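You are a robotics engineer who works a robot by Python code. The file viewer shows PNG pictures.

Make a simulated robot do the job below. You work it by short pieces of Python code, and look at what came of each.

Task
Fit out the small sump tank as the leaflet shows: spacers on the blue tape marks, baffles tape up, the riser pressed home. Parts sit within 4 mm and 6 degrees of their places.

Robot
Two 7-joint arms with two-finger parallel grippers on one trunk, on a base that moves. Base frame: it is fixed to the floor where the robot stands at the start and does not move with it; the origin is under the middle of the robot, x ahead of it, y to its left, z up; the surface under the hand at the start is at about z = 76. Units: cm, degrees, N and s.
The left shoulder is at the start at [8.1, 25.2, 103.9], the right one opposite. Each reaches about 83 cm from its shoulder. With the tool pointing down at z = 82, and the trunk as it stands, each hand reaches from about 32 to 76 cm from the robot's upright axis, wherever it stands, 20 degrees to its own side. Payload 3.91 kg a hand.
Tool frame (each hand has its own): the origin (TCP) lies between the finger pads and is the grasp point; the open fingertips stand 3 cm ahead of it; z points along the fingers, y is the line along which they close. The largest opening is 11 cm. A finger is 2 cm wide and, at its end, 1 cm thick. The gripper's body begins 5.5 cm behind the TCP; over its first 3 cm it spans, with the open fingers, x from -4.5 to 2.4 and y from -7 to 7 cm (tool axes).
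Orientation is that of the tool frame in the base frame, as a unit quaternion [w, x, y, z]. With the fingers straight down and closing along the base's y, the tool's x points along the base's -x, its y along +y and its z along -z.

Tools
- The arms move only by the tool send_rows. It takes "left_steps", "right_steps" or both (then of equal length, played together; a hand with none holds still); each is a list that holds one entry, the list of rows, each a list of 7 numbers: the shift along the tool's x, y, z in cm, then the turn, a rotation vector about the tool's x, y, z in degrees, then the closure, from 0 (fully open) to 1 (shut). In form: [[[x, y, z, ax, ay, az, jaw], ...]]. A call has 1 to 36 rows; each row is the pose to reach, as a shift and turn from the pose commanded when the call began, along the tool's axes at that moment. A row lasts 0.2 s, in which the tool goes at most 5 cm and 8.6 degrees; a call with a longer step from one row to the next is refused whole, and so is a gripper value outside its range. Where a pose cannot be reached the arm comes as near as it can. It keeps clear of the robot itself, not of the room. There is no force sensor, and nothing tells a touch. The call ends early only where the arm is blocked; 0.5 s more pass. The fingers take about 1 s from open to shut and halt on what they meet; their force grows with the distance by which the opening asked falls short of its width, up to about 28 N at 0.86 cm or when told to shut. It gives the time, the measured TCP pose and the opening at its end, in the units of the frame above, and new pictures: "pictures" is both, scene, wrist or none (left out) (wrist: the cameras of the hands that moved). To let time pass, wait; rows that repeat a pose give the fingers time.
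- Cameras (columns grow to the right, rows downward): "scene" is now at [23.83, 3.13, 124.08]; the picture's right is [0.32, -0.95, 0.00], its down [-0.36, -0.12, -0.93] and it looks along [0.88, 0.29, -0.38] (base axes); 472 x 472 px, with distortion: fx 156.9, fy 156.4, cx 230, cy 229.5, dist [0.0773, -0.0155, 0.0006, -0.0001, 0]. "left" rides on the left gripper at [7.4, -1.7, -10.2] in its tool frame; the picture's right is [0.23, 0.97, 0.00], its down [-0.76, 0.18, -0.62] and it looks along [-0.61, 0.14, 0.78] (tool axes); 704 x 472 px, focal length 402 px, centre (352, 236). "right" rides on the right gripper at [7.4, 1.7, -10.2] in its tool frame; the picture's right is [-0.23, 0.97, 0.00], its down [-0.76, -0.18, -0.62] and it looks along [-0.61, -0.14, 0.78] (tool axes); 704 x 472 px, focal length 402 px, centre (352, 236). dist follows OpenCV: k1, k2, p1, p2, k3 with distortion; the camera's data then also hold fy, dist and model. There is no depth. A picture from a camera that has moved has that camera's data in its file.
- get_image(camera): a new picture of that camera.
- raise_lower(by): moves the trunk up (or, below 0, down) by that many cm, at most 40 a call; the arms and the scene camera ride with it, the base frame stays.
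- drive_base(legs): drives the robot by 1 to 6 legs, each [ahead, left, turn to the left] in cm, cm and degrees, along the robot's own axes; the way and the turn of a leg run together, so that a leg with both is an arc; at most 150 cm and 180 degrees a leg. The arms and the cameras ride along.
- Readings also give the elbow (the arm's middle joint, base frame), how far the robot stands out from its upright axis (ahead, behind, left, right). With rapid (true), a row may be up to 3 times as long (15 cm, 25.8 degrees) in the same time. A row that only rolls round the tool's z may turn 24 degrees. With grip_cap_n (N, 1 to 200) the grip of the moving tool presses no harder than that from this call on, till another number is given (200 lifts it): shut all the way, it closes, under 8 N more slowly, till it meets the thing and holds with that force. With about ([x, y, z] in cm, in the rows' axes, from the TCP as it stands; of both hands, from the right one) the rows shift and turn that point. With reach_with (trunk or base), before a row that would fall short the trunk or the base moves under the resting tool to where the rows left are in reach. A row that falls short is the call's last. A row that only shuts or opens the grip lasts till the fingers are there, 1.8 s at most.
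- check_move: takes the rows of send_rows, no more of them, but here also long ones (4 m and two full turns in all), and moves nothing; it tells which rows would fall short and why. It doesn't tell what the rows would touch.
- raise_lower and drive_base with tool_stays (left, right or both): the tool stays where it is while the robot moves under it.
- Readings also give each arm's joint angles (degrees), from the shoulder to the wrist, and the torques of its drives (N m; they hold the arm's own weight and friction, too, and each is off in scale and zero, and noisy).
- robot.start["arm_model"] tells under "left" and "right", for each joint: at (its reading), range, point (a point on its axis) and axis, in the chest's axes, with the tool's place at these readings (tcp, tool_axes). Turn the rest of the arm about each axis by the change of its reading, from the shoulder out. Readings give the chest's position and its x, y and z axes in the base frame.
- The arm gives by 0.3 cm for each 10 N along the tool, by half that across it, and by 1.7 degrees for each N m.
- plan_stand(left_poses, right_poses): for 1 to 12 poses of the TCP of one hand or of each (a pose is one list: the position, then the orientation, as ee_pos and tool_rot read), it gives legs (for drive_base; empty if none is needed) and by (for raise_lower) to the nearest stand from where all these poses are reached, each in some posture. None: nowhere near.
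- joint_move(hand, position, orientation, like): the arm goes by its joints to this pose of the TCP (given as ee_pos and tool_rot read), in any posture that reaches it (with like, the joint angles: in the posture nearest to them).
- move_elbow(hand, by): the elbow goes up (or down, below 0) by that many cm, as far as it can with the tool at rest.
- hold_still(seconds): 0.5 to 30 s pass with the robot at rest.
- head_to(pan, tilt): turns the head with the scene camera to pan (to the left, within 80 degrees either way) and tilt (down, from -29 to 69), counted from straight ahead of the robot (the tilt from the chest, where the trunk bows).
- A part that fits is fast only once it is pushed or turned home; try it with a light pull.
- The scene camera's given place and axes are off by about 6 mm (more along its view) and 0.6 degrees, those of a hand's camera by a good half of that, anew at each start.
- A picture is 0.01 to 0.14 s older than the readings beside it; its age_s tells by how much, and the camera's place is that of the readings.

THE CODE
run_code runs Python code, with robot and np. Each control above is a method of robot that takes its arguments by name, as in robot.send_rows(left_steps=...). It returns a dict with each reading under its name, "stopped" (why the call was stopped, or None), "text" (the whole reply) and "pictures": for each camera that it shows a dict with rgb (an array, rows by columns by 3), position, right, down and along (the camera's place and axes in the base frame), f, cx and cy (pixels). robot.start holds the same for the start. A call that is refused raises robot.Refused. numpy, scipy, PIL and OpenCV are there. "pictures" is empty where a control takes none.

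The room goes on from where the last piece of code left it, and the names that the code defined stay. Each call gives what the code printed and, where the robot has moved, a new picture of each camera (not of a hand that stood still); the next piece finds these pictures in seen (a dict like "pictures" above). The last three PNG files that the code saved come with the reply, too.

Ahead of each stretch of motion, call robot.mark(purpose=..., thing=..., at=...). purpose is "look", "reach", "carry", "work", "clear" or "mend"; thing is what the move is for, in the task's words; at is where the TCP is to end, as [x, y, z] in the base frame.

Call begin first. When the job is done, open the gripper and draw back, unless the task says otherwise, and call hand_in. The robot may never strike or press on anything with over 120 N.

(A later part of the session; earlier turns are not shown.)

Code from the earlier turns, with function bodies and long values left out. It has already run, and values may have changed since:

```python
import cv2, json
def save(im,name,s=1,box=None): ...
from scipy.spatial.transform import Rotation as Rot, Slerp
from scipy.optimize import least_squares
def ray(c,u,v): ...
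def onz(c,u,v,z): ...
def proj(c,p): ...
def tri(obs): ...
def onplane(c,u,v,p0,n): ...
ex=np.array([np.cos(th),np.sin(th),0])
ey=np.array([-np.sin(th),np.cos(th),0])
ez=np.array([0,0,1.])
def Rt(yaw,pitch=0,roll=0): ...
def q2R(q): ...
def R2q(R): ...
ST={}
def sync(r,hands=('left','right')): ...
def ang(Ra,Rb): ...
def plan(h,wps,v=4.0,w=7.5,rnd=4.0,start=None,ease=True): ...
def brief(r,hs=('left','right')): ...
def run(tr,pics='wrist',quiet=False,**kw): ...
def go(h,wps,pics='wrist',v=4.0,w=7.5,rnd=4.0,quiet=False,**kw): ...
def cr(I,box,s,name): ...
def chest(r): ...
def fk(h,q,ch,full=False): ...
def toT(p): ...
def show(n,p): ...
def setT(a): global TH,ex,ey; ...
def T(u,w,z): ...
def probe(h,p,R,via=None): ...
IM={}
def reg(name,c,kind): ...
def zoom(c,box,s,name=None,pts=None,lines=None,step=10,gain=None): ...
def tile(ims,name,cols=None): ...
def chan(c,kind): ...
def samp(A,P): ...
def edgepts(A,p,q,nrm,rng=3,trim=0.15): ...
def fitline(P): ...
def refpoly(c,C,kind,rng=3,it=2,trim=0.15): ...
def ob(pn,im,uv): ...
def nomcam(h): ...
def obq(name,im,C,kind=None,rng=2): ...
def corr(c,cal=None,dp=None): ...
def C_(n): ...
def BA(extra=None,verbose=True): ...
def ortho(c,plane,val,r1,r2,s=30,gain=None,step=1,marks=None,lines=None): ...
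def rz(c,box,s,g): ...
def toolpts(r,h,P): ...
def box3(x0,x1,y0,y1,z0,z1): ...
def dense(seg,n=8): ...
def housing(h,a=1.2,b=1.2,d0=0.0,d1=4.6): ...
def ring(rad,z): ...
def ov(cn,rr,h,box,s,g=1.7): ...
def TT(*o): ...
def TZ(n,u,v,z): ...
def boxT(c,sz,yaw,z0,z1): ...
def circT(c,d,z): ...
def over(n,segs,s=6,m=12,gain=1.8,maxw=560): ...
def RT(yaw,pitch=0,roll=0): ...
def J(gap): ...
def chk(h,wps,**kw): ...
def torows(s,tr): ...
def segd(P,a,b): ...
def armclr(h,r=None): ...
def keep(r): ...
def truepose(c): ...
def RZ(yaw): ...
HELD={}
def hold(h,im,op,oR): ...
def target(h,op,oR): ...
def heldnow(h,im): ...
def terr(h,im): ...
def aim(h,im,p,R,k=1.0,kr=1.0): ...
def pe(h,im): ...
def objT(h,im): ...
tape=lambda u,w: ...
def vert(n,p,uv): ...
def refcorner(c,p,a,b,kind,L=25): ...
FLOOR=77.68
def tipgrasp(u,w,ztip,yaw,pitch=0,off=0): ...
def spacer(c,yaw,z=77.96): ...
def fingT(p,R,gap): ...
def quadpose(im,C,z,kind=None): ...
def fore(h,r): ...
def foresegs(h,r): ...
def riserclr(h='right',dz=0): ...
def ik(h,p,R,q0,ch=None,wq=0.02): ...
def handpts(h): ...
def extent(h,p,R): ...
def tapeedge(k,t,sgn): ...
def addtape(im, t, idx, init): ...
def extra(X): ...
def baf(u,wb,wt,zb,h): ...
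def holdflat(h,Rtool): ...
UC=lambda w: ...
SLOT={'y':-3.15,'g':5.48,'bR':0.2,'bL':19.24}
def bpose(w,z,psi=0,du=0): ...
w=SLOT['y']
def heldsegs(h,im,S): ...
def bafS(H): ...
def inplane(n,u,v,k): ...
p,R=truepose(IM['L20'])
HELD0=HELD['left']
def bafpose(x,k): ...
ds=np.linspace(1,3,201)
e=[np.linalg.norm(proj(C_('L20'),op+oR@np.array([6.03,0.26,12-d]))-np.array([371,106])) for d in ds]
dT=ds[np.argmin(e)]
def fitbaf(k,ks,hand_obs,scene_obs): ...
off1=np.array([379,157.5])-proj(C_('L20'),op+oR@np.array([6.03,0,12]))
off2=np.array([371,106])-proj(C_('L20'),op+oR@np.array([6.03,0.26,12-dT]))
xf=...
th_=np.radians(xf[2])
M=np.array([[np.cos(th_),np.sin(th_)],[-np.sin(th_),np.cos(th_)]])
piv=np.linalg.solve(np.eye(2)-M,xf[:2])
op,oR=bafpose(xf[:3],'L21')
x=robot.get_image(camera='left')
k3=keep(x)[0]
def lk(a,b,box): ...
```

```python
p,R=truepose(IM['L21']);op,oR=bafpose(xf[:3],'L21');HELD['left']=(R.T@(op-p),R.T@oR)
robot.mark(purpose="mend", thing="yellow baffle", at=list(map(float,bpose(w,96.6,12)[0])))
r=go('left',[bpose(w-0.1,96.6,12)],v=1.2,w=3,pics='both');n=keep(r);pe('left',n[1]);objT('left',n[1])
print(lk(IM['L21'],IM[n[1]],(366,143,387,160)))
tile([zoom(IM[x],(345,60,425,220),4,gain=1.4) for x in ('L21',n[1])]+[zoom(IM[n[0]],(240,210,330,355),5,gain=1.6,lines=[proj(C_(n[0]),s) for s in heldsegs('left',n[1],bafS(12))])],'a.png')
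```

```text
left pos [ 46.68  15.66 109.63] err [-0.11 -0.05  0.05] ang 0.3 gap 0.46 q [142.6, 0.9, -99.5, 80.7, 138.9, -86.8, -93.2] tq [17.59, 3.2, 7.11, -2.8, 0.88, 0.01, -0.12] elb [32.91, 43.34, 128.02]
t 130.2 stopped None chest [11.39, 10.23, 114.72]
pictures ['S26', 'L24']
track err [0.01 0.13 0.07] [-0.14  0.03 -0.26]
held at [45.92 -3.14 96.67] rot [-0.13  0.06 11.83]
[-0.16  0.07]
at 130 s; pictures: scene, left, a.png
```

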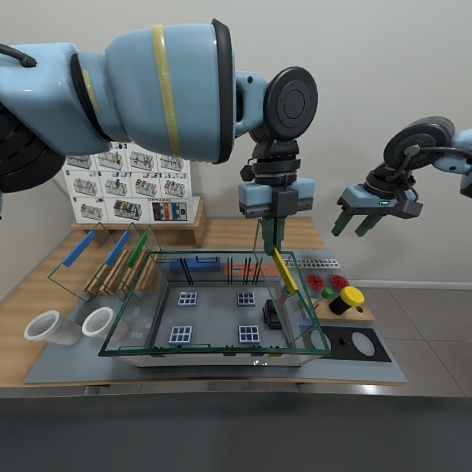

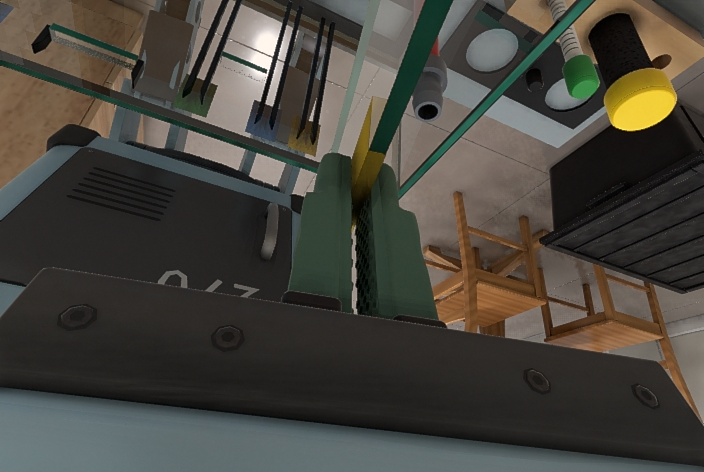

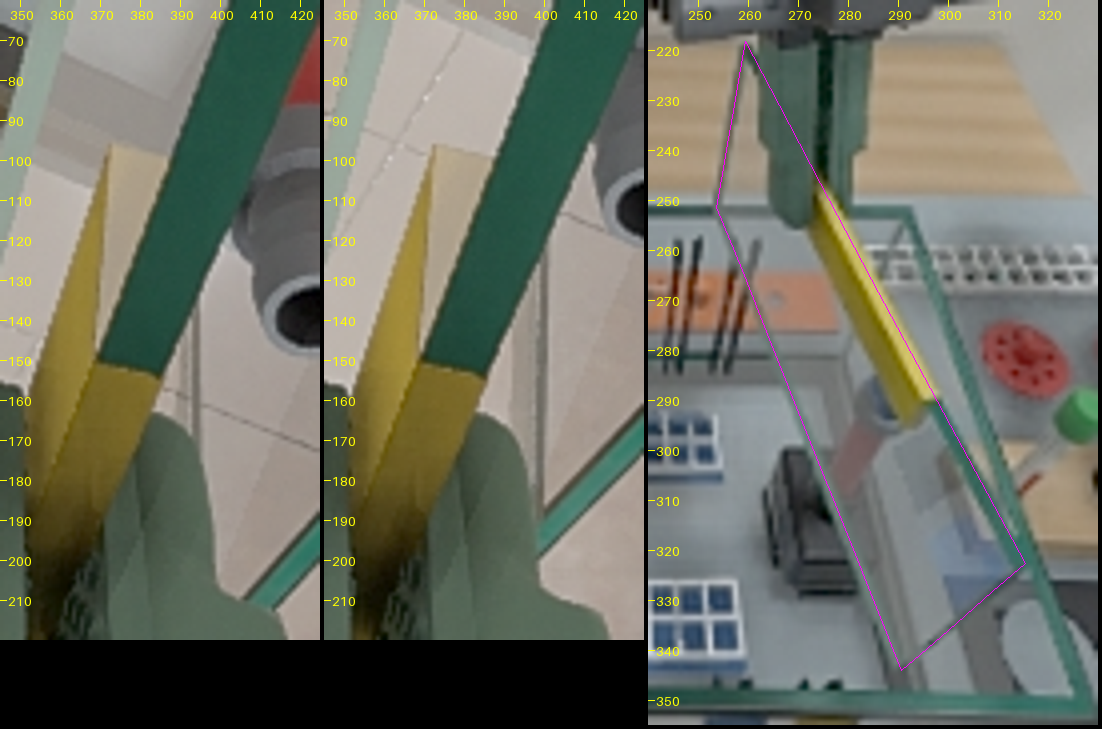

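```python
robot.mark(purpose="carry", thing="yellow baffle", at=list(map(float,bpose(w,FLOOR)[0])))
w2=w-0.07
r=go('left',[(*bpose(w2,94.9,12),None,1.0),(*bpose(w2,94.6,0),None,1.0),(*bpose(w2,92.2,0),None,0.7)],w=3.5,rnd=0.4,pics='both');n=keep(r);pe('left',n[1]);objT('left',n[1])
print(lk(IM['L21'],IM[n[1]],(366,143,387,160)))
tile([zoom(IM[n[1]],(240,40,440,230),4,gain=1.4),zoom(IM[n[0]],(240,225,330,362),6,gain=1.6)],'a.png')
```

```text
left pos [ 47.08  15.08 105.29] err [-0.03 -0.02  0.11] ang 0.21 gap 0.46 q [138.6, -2.8, -101.4, 78.8, 135.4, -87.9, -104.0] tq [18.04, 3.77, 7.49, -2.58, 0.62, -0.12, -0.09] elb [34.26, 41.73, 125.62]
t 132.5 stopped None chest [11.51, 10.4, 114.57]
pictures ['S27', 'L25']
track err [-0.13  0.14  0.12] [ 0.05  0.17 -0.08]
held at [45.75 -3.07 92.33] rot [0.05 0.17 0.02]
[-0.24 -0.07]
at 133 s; pictures: scene, left, a.png
```

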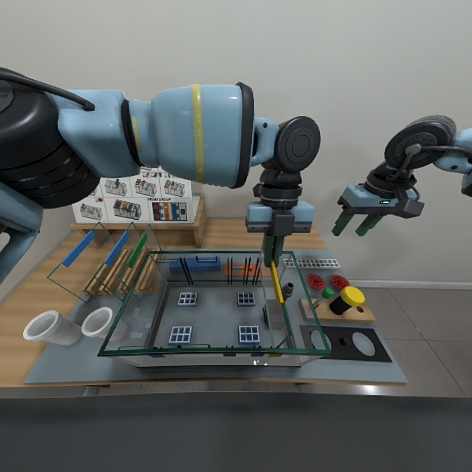

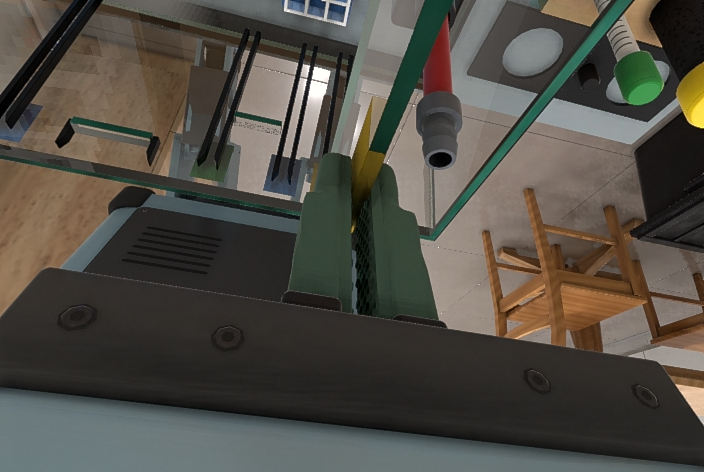

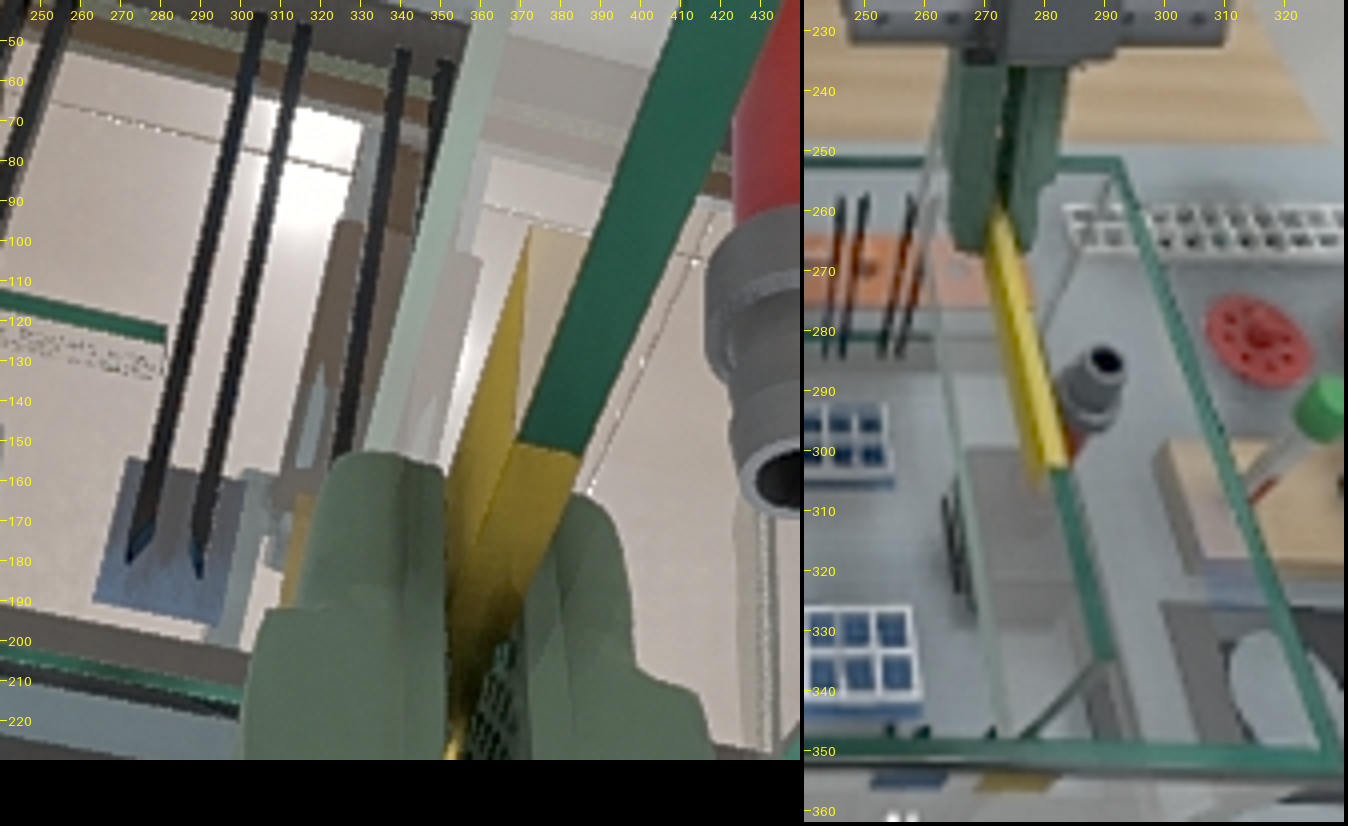

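```python
r=go('left',[(*bpose(w2,81.2,0),None,1.6)],pics='both');n=keep(r);pe('left',n[1]);objT('left',n[1]);armclr('left')
print(lk(IM['L21'],IM[n[1]],(366,143,387,160)))
print('riser top',TT(('L25',440.5,158.5),('S27',290.3,285),('L21',424,138)),TZ('L25',440.5,158.5,97.85))
pf,Rf=bpose(w2,FLOOR)
print('body near corner at the end',toT(pf+Rf@np.array([-2.4,0,-5.5])),toT(pf+Rf@np.array([-2.4,0,-7])),'pitch',np.degrees(np.arccos(-Rf[2,2])))
zoom(IM[n[0]],(230,215,340,362),6,'a.png',gain=1.6)
```

```text
left pos [47.05 15.07 94.15] err [-0.06 -0.03 -0.03] ang 0.31 gap 0.46 q [129.5, -4.0, -108.6, 81.0, 128.4, -78.2, -105.1] tq [17.66, 2.82, 7.2, -2.32, 0.3, -0.11, -0.19] elb [35.62, 41.57, 119.9]
t 134.5 stopped None chest [11.5, 10.29, 114.42]
pictures ['S28', 'L26']
track err [-0.24 -0.09  0.07] [ 0.06  0.33 -0.07]
held at [45.61 -3.3  81.29] rot [0.06 0.33 0.03]
 arm: elbow [ 49.  26. 120.] wrist [ 56.  -3. 112.] forearm axis to rim 16.0 TCP [49.3  -3.22 94.15]
[-0.4   0.11]
riser top (array([45.84, -7.65, 98.15]), [0.01, 0.02, 0.01]) [45.52 -7.8  97.85]
body near corner at the end [49.18 -3.21 96.66] [49.74 -3.21 98.05] pitch 21.78330438141298
at 134 s; pictures: scene, left, a.png
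```

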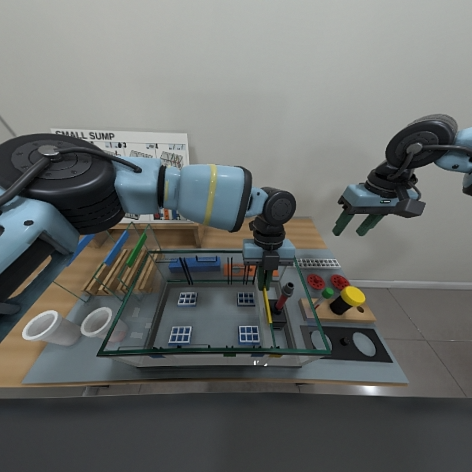

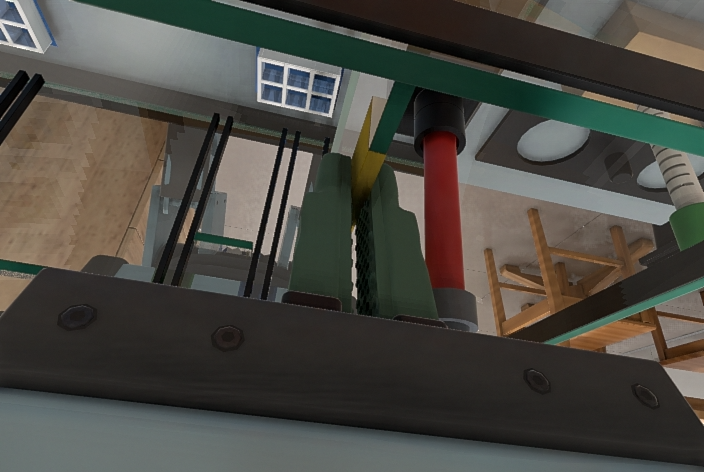

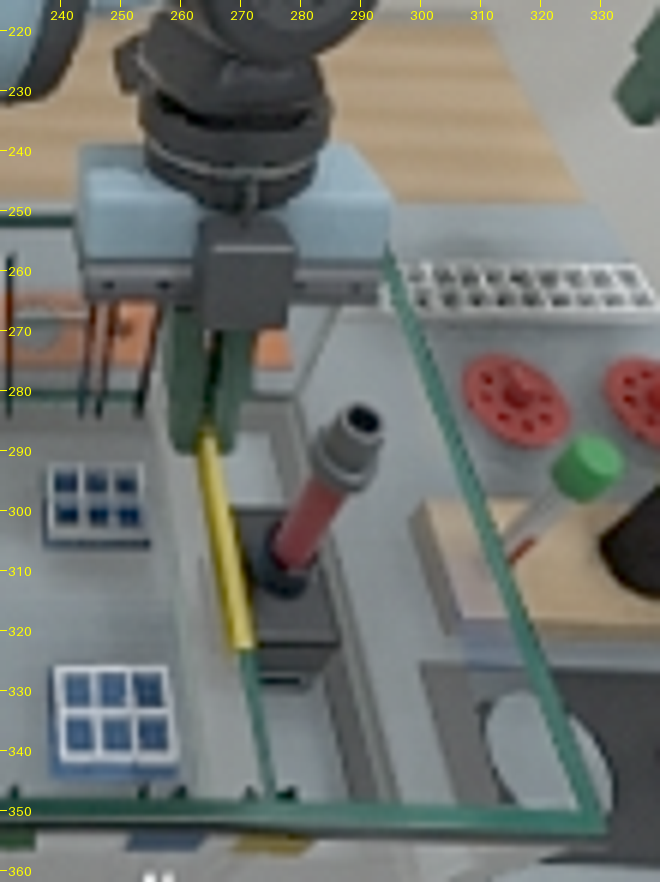

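```python
r=go('left',[(*bpose(w2,79.0,0),None,1.2),(*bpose(w2,FLOOR-0.2,0),None,0.5)],rnd=0.3,pics='both');n=keep(r);pe('left',n[1]);objT('left',n[1])
print(lk(IM['L21'],IM[n[1]],(366,143,387,160)))
```

```text
left pos [46.98 15.12 90.95] err [-0.13  0.02  0.49] ang 0.41 gap 0.46 q [126.3, -4.8, -111.0, 80.1, 126.3, -75.6, -105.8] tq [14.49, 1.99, 4.66, -1.42, -0.84, 0.28, -0.24] elb [36.19, 41.59, 117.99]
t 135.8 stopped None chest [11.46, 10.31, 114.5]
pictures ['S29', 'L27']
track err [-0.15  0.17  0.44] [0.03 0.36 0.12]
held at [45.69 -3.06 77.94] rot [0.03 0.36 0.22]
[ 1.18 -3.42]
at 136 s; pictures: scene, left
```

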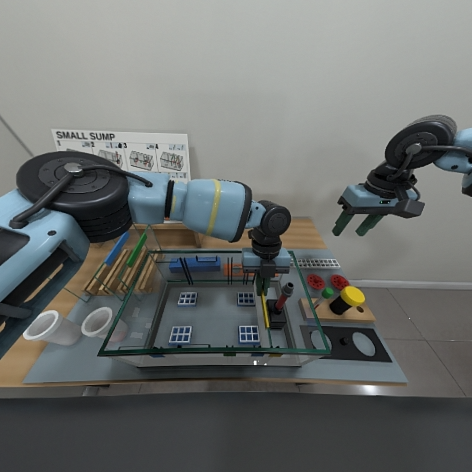

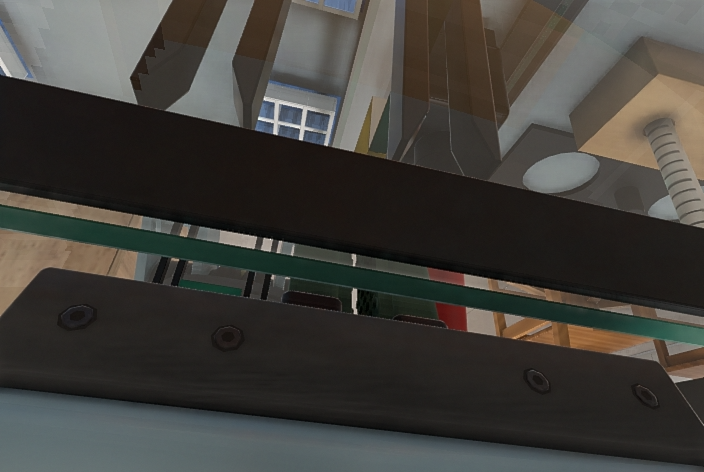

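```python
p0=ST['left']['p']
robot.mark(purpose="clear", thing="yellow baffle", at=list(map(float,p0+ez*12)))
r=go('left',[(p0+ez*0.42,None,J(2.2))],pics=None,quiet=True)
pG,RG=tipgrasp(60.95,34.62,88.0,-180+0.15,0,0)
robot.mark(purpose="reach", thing="green baffle", at=list(map(float,pG)))
way=[(p0+ez*3+ex*0.3,None,None,2),(p0+ez*11.5+ex*0.5,None),(pG+ez*11-ey*3,RG,J(3)),(pG+ez*6,RG,J(3),3)]
r=go('left',way,rnd=3,pics='both');n=keep(r);armclr('left');pe('left',n[1])
def rack(im,u,wb,wt,h,zb=77.75): return zoom(IM[im],(200,0,500,330),2.6,gain=1.3,step=20,lines=[proj(C_(im),s) for s in baf(u,wb,wt,zb,h)])
tile([rack(n[1],60.95,34.72,34.36,14.85),zoom(IM[n[0]],(230,240,310,362),7,gain=1.6,lines=[proj(C_(n[0]),np.concatenate([dense(x) for x in zip(s[:-1],s[1:])])) for s in baf(45.92,-3.15,-3.15,77.75,12)[:1]])],'a.png')
```

```text
left pos [43.98 54.56 97.14] err [-0.04  0.01  0.14] ang 0.34 gap 2.99 q [139.3, 50.5, -117.1, 102.0, 102.4, -78.1, -133.4] tq [15.35, -1.49, 6.79, -1.31, -0.26, 0.01, -0.21] elb [15.09, 64.66, 121.82]
t 140.0 stopped None chest [11.41, 10.08, 114.83]
pictures ['S30', 'L28']
 arm: elbow [ 38.  54. 122.] wrist [ 61.  35. 116.] forearm axis to rim 21.7 TCP [60.92 34.64 97.14]
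track err [-0.18  0.1   0.06] [-0.19 -0.08 -0.2 ]
at 140 s; pictures: scene, left, a.png
```

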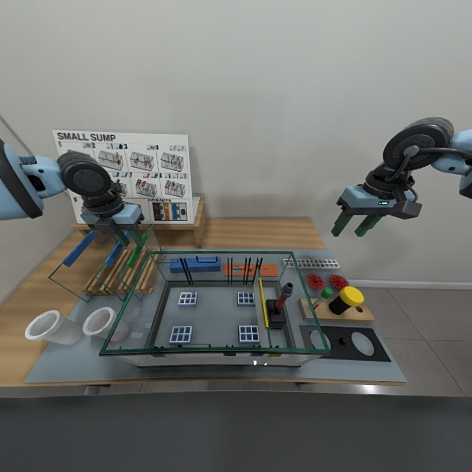

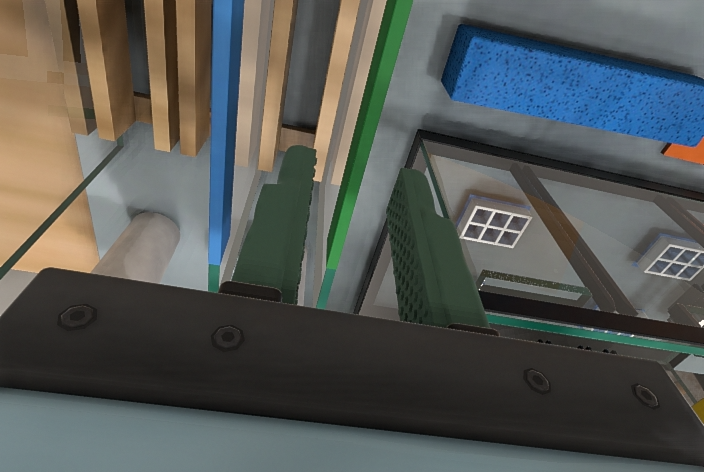

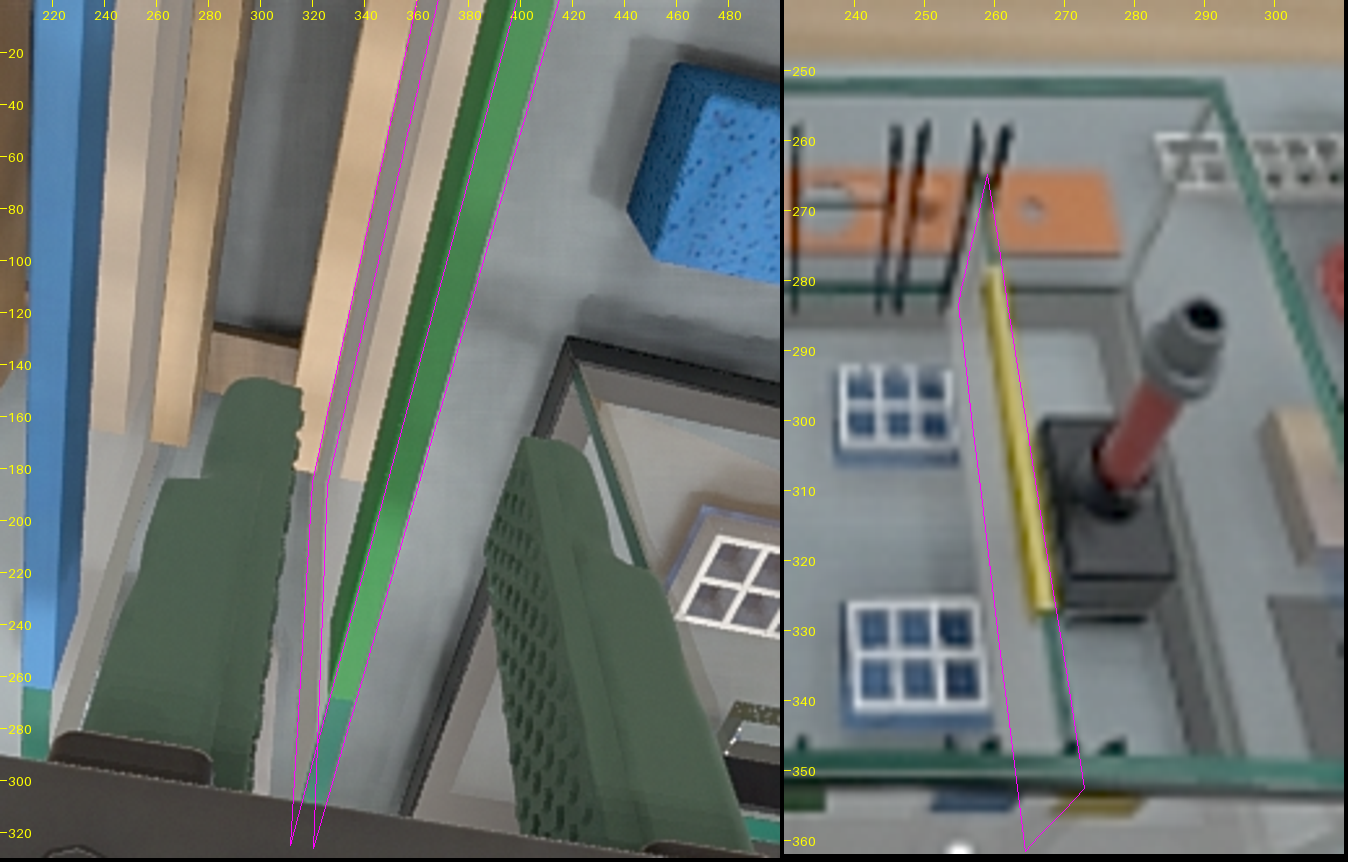

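```python
r=go('left',[(pG-ez*0.08,RG,J(2.0))],v=2.2,pics=None,quiet=True)
r=go('left',[(None,None,1.0)],pics='wrist');kg=keep(r)[0];pe('left',kg)
def holdcmd(h,r,op,Rtool,oR):
    c=r['pictures'][h];p=(truepose(c)[0]+np.array(r[h+'_ee_pos'])+ST[h]['p'])/3
    hp=Rtool.T@(op-p);hp[1]=0;HELD[h]=(hp,Rtool.T@oR);print('in hand',hp)
holdcmd('left',r,T(60.95,34.62,77.72),RG,RZ(0.15))
w=SLOT['g']
robot.mark(purpose="carry", thing="green baffle", at=list(map(float,bpose(w,FLOOR)[0])))
p0=ST['left']['p']
r=go('left',[(p0+ez*4.5,None)],v=0.8,pics='both');n=keep(r);pe('left',n[1])
tile([zoom(IM[x],(320,0,460,200),3.5,gain=1.4) for x in (kg,n[1])]+[zoom(IM[n[0]],(105,195,170,305),6,gain=1.6,lines=[proj(C_(n[0]),s) for s in heldsegs('left',n[1],bafS(14.85))])],'a.png')
```

```text
left pos [44.07 54.54 90.93] err [ 0.05 -0.01  0.01] ang 0.18 gap 0.47 q [135.0, 49.2, -121.0, 101.7, 98.4, -71.3, -132.3] tq [15.57, -1.14, 6.8, -0.73, -0.09, 0.05, -0.17] elb [16.48, 64.69, 119.45]
t 142.0 stopped None chest [11.48, 10.23, 114.55]
pictures ['L29']
track err [-0.07  0.02  0.03] [ 0.12 -0.01 -0.2 ]
in hand [ 0.01  0.   13.21]
left pos [44.04 54.63 95.42] err [0.02 0.08 0.  ] ang 0.25 gap 0.47 q [138.8, 49.9, -118.8, 102.0, 101.5, -76.1, -133.1] tq [17.55, -2.02, 7.95, -1.3, -0.03, -0.05, -0.18] elb [15.57, 64.69, 121.55]
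t 144.0 stopped None chest [11.51, 10.26, 114.69]
pictures ['S31', 'L30']
track err [-0.07  0.18  0.1 ] [ 0.23 -0.05 -0.14]
at 144 s; pictures: scene, left, a.png
```

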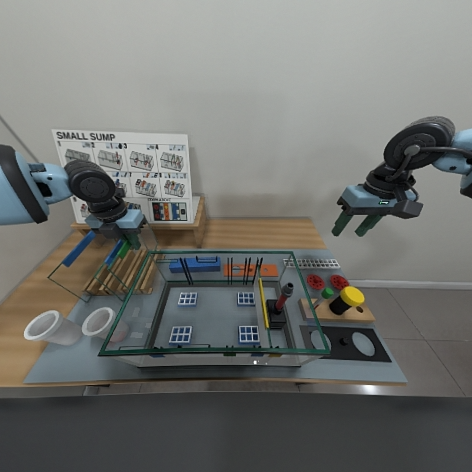

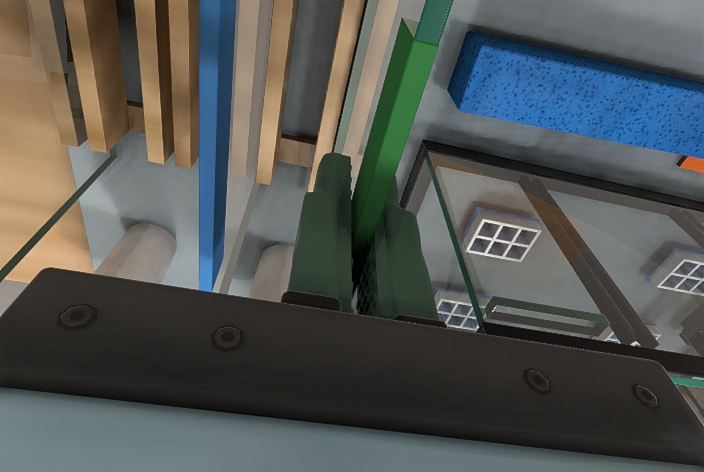

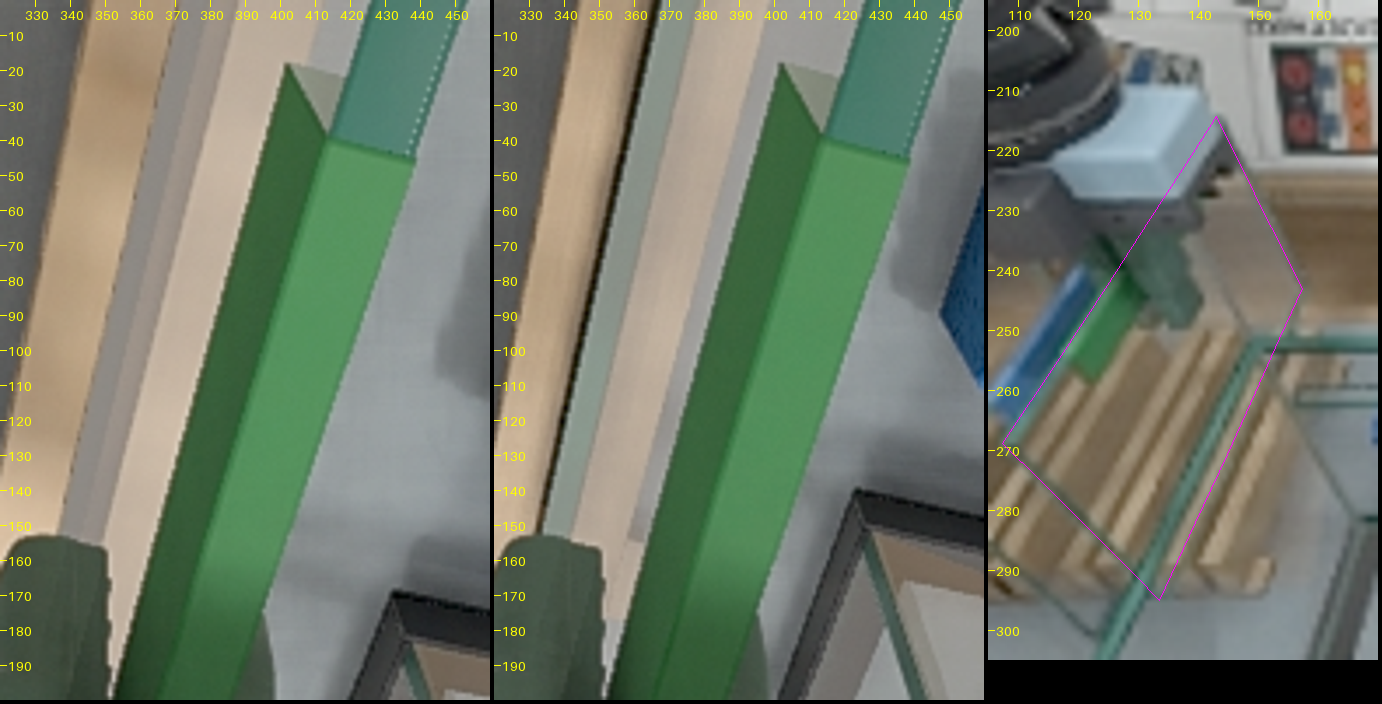

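```python
p0=ST['left']['p']
way=[(p0+ez*16.5,None),(*bpose(w+2,98.9,10),None),(*bpose(w,96.7,10),None,1.6)]
chk('left',way+[bpose(w,94.9,10),bpose(w,94.6),bpose(w,FLOOR)])
r=go('left',way,rnd=2.5,v=3.0,pics='both');n=keep(r);armclr('left');pe('left',n[1]);objT('left',n[1])
print(lk(IM[kg],IM[n[1]],(412,32,436,52)))
zoom(IM[n[0]],(190,195,290,365),5,'a.png',gain=1.6,lines=[proj(C_(n[0]),s) for s in heldsegs('left',n[1],bafS(14.85))])
```

```text
left 20 every row is in reach
left pos [ 40.69  21.81 109.96] err [-0.   -0.11  0.05] ang 0.3 gap 0.47 q [149.0, 14.6, -95.0, 109.7, 120.7, -83.3, -78.5] tq [14.18, 2.75, 6.71, -3.15, -0.25, 0.12, -0.18] elb [27.87, 49.57, 131.32]
t 148.3 stopped None chest [11.58, 10.29, 114.61]
pictures ['S32', 'L31']
 arm: elbow [ 44.  36. 131.] wrist [ 46.   5. 129.] forearm axis to rim 35.1 TCP [ 45.85   5.38 109.96]
track err [-0.08  0.02  0.21] [-0.05  0.14 -0.15]
held at [45.8   5.48 96.91] rot [-0.02  0.14  9.95]
Traceback (most recent call last):
  File "code85", line 6, in <module>
    print(lk(IM[kg],IM[n[1]],(412,32,436,52)))
          ~~^^^^^^^^^^^^^^^^^^^^^^^^^^^^^^^^^
  File "code78", line 6, in lk
    _,W=cv2.findTransformECC(A[y0:y1,x0:x1],B,W,cv2.MOTION_TRANSLATION,(3,100,1e-6),None,3);return W[:,2]-[x0,y0]
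        ~~~~~~~~~~~~~~~~~~~~^^^^^^^^^^^^^^^^^^^^^^^^^^^^^^^^^^^^^^^^^^^^^^^^^^^^^^^^^^^^^^^
cv2.error: OpenCV(4.12.0) /io/opencv/modules/video/src/ecc.cpp:589: error: (-7:Iterations do not converge) The algorithm stopped before its convergence. The correlation is going to be minimized. Images may be uncorrelated or non-overlapped in function 'findTransformECC'
at 148 s; pictures: scene, left
```

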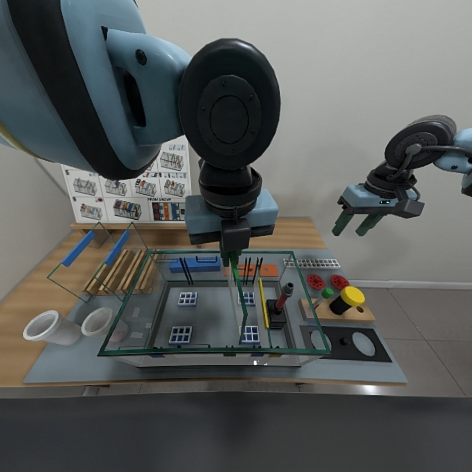

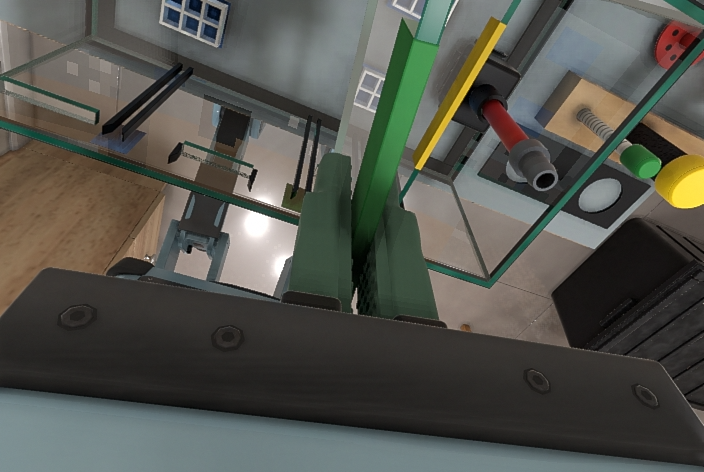

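```python
def slipview(k0,n,H,box):
    tile([zoom(IM[x],(385,0,455,70),5,gain=1.3) for x in (k0,n[1])]+[zoom(IM[n[0]],box,5,gain=1.6,lines=[proj(C_(n[0]),s) for s in heldsegs('left',n[1],bafS(H))])],'a.png')
slipview(kg,n,14.85,(200,235,270,360))
```

```text
at 148 s; pictures: a.png
```

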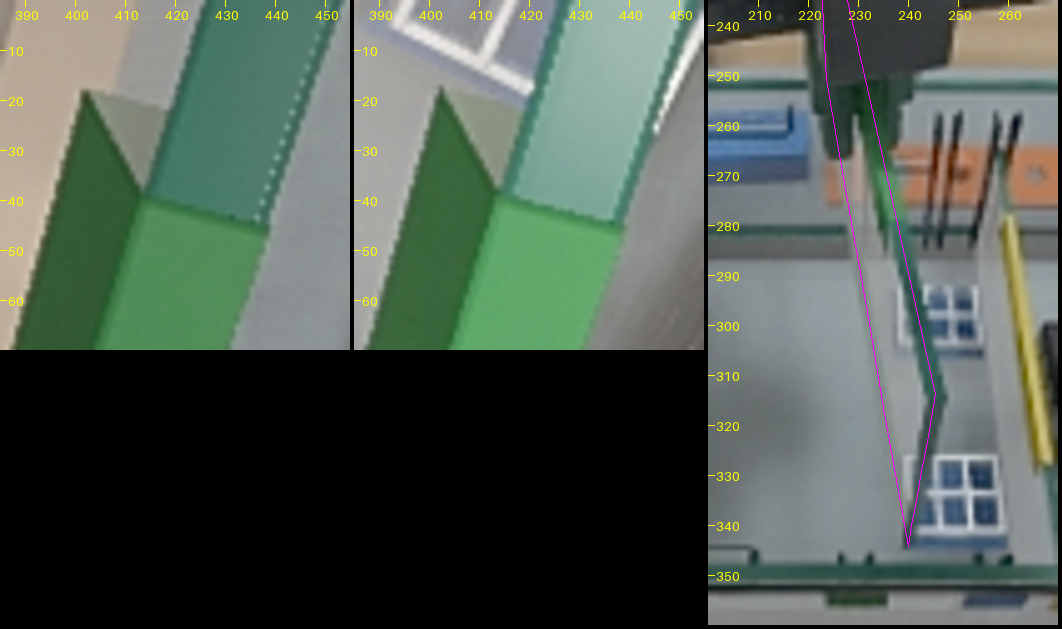

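```python
r=go('left',[(*bpose(w,94.8,10,0.04),None,1.0),(*bpose(w,94.5,0,0.04),None,1.0),(*bpose(w,92.0,0,0.04),None,0.7)],w=3.5,rnd=0.4,pics='both');n=keep(r);pe('left',n[1]);objT('left',n[1])
slipview(kg,n,14.85,(200,235,270,360))
```

```text
left pos [ 40.78  21.87 105.31] err [ 0.05 -0.06  0.1 ] ang 0.12 gap 0.47 q [143.8, 14.4, -97.2, 113.1, 114.3, -80.1, -85.3] tq [15.45, 2.21, 7.28, -2.72, -0.13, 0.03, -0.14] elb [29.31, 50.37, 128.35]
t 150.3 stopped None chest [11.59, 10.3, 114.59]
pictures ['S33', 'L32']
track err [ 0.02 -0.06  0.06] [-0.09  0.19 -0.2 ]
held at [45.92  5.4  92.06] rot [-0.09  0.19 -0.1 ]
at 150 s; pictures: scene, left, a.png
```

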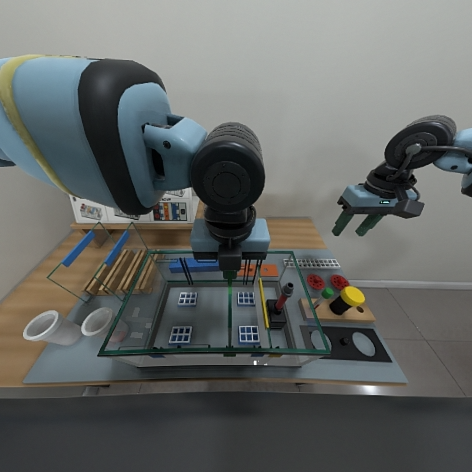

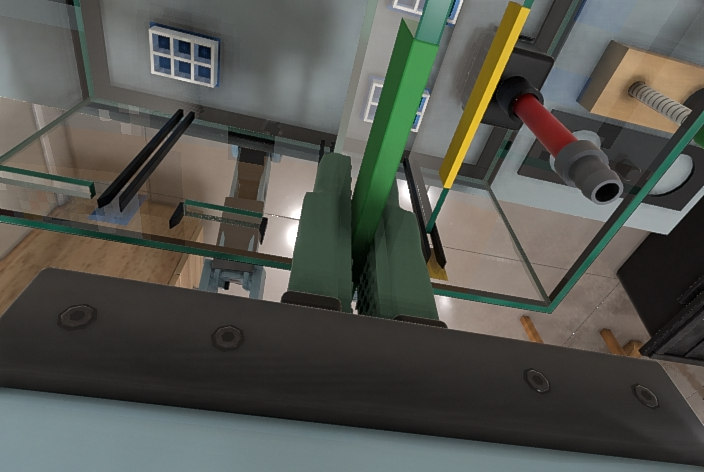

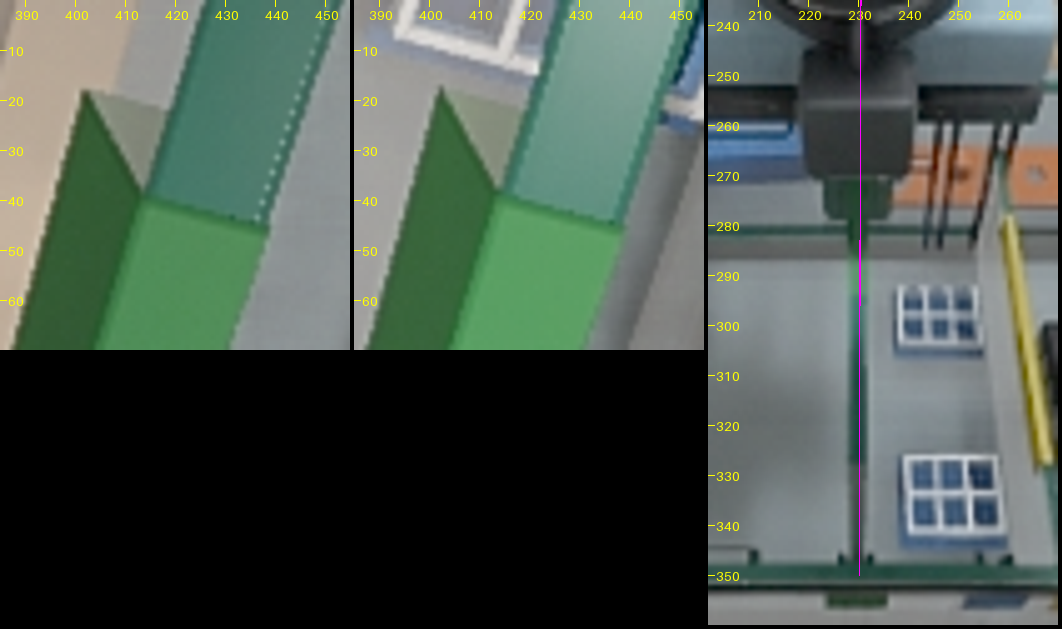

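```python
r=go('left',[(*bpose(w,79.0,0,0.04),None,1.7),(*bpose(w,FLOOR-0.15,0,0.04),None,0.5)],rnd=0.3,pics='both');n=keep(r);pe('left',n[1]);objT('left',n[1]);armclr('left')
slipview(kg,n,14.85,(200,235,270,360))
```

```text
left pos [40.83 21.89 91.22] err [ 0.1  -0.04  0.48] ang 0.12 gap 0.47 q [132.1, 10.5, -110.7, 115.8, 96.5, -67.8, -78.9] tq [12.54, 0.89, 4.81, -0.91, -0.71, 0.29, -0.15] elb [32.82, 49.6, 121.58]
t 153.1 stopped None chest [11.51, 10.28, 114.6]
pictures ['S34', 'L33']
track err [-0.04  0.02  0.55] [ 0.03  0.03 -0.08]
held at [45.9   5.51 78.08] rot [0.03 0.03 0.02]
 arm: elbow [ 48.  34. 121.] wrist [ 46.   5. 110.] forearm axis to rim 18.2 TCP [46.01  5.4  91.22]
at 153 s; pictures: scene, left, a.png
```

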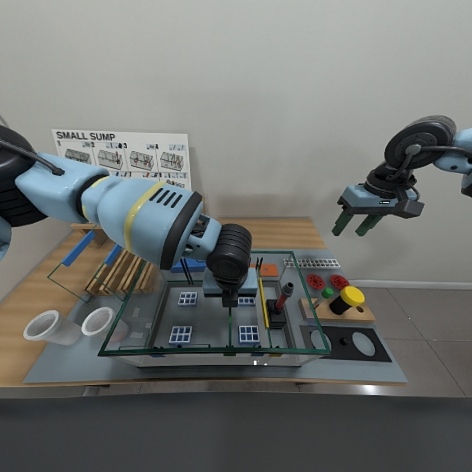

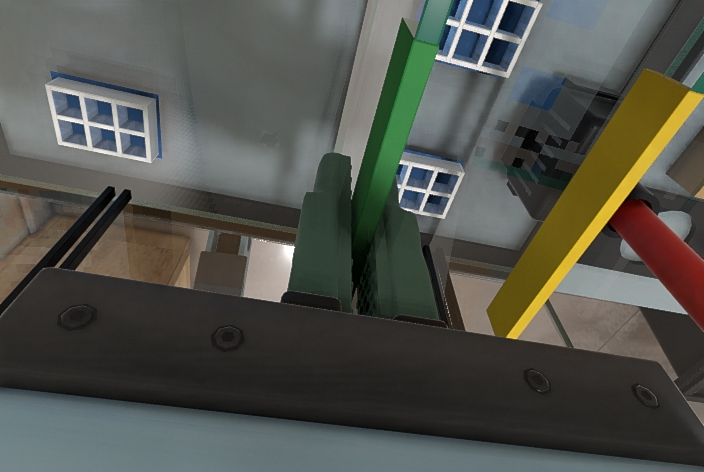

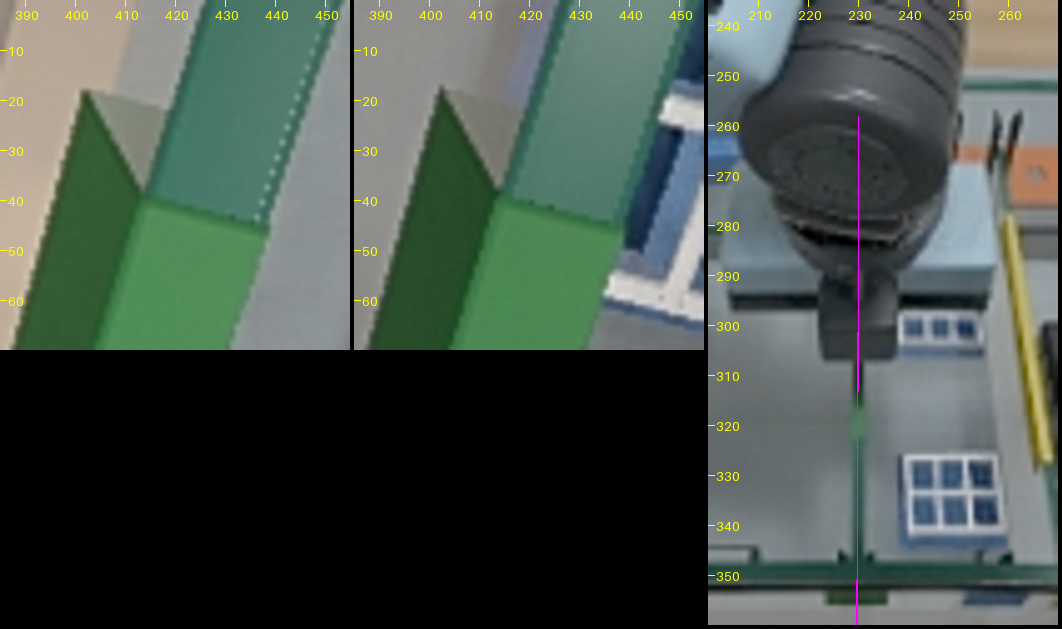

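```python
p0=ST['left']['p']
robot.mark(purpose="clear", thing="green baffle", at=list(map(float,p0+ez*10)))
r=go('left',[(p0+ez*0.45,None,J(2.2))],pics=None,quiet=True)
pG,RG=tipgrasp(60.95,39.98,89.1,-180+0.15,0,0)
robot.mark(purpose="reach", thing="blue baffle", at=list(map(float,pG)))
way=[(p0+ez*3,None,None,2),(p0+ez*11,None),(pG+ez*10-ey*3,RG,J(3)),(pG+ez*6,RG,J(3),3)]
r=go('left',way,rnd=3,pics='wrist');k=keep(r)[0];pe('left',k)
rack(k,60.95,40.08,39.7,15.9).save('a.png')
```

```text
left pos [42.14 59.52 98.22] err [ 0.08 -0.02  0.12] ang 0.32 gap 2.98 q [136.5, 57.6, -110.2, 99.4, 100.0, -85.0, -140.8] tq [15.11, -1.98, 7.16, -0.44, -0.18, 0.02, -0.11] elb [12.23, 66.2, 119.43]
t 157.4 stopped None chest [11.52, 10.19, 114.47]
pictures ['L34']
track err [-0.12  0.24  0.15] [-0.11  0.32 -0.26]
at 157 s; pictures: scene, left, a.png
```

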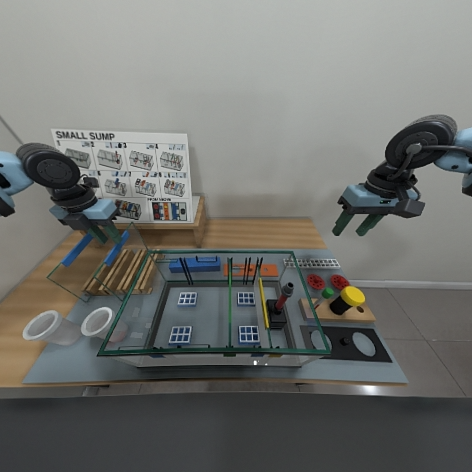

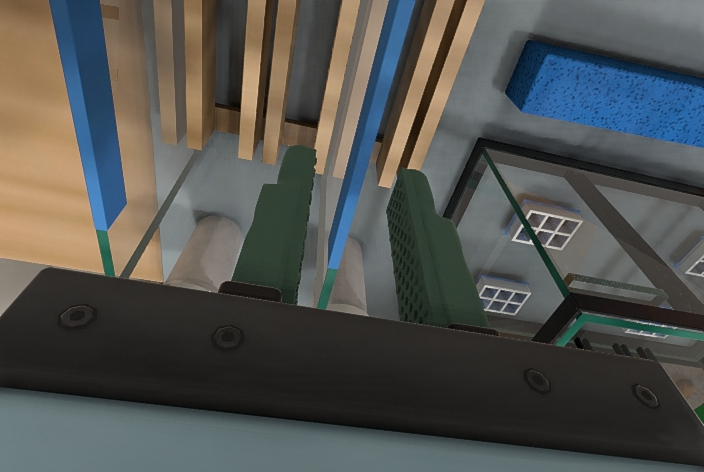

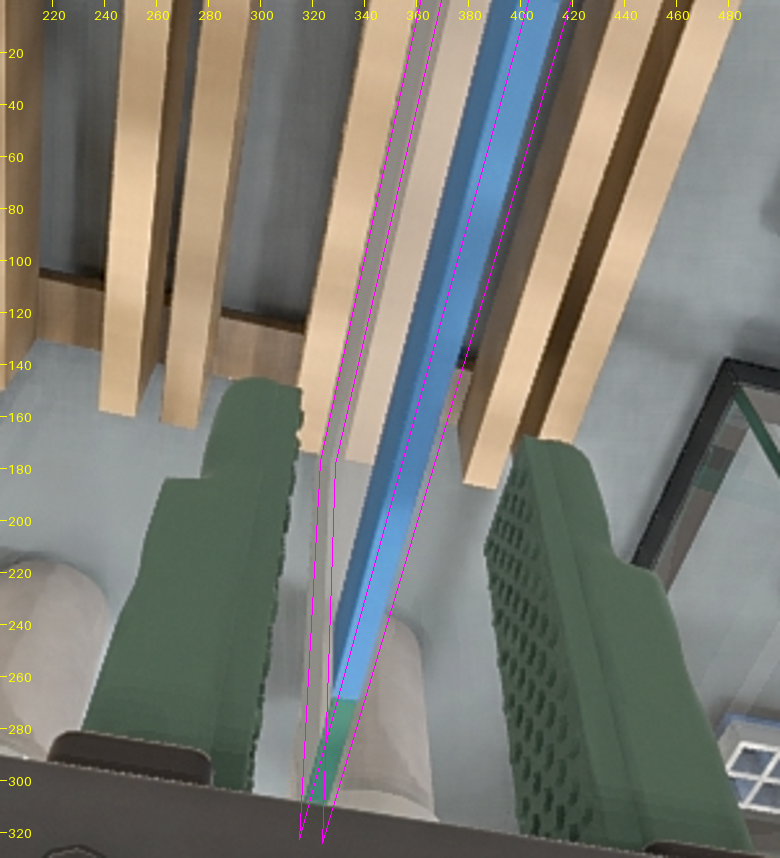

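```python
def fetch(pG,RG,wsl,name):
    global kg
    r=go('left',[(pG-ez*0.08,RG,J(2.0))],v=2.2,pics=None,quiet=True)
    r=go('left',[(None,None,1.0)],pics='wrist');kg=keep(r)[0];pe('left',kg)
    assert 0.35<r['left_finger_gap']<0.6
    holdcmd('left',r,T(60.95,toT(pG)[1],77.5),RG,RZ(0.15))
    robot.mark(purpose="carry", thing=name, at=list(map(float,bpose(wsl,79.1)[0])))
    p0=ST['left']['p']
    way=[(p0+ez*4.5,None,None,0.85),(p0+ez*21,None),(*bpose(wsl+2,98.7,10),None),(*bpose(wsl,96.7,10),None,1.6)]
    chk('left',way+[bpose(wsl,94.9,10),bpose(wsl,94.6),bpose(wsl,79)],rnd=2.5,v=3)
    r=go('left',way,rnd=2.5,v=3.0,pics='both');n=keep(r);armclr('left');pe('left',n[1]);objT('left',n[1]);return n
w=SLOT['bR']
n=fetch(pG,RG,w,'blue baffle')
slipview(kg,n,15.9,(225,235,305,360))
```

```text
left pos [42.06 59.68 92.02] err [0.   0.14 0.  ] ang 0.03 gap 0.49 q [129.8, 57.3, -112.7, 99.6, 95.2, -77.5, -139.8] tq [14.93, -1.03, 7.03, 0.15, 0.04, 0.06, -0.16] elb [12.5, 66.49, 117.49]
t 159.5 stopped None chest [11.47, 10.35, 114.78]
pictures ['L35']
track err [-0.05  0.06  0.09] [ 0.1   0.12 -0.19]
in hand [-0.    0.   14.55]
left 33 every row is in reach
left pos [ 42.69  16.89 111.21] err [ 0.04 -0.13 -0.04] ang 0.12 gap 0.47 q [150.4, 5.8, -94.5, 100.6, 123.0, -83.5, -78.6] tq [14.65, 3.77, 7.24, -4.02, 0.02, -0.08, -0.18] elb [29.64, 45.0, 132.14]
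t 165.2 stopped None chest [11.5, 10.31, 114.57]
pictures ['S35', 'L36']
 arm: elbow [ 44.  31. 132.] wrist [ 46.   0. 130.] forearm axis to rim 36.3 TCP [ 45.91   0.07 111.21]
track err [-0.12  0.06  0.1 ] [-0.12  0.09 -0.19]
held at [45.77  0.23 96.8 ] rot [-0.11  0.11  9.91]
at 165 s; pictures: scene, left, a.png
```

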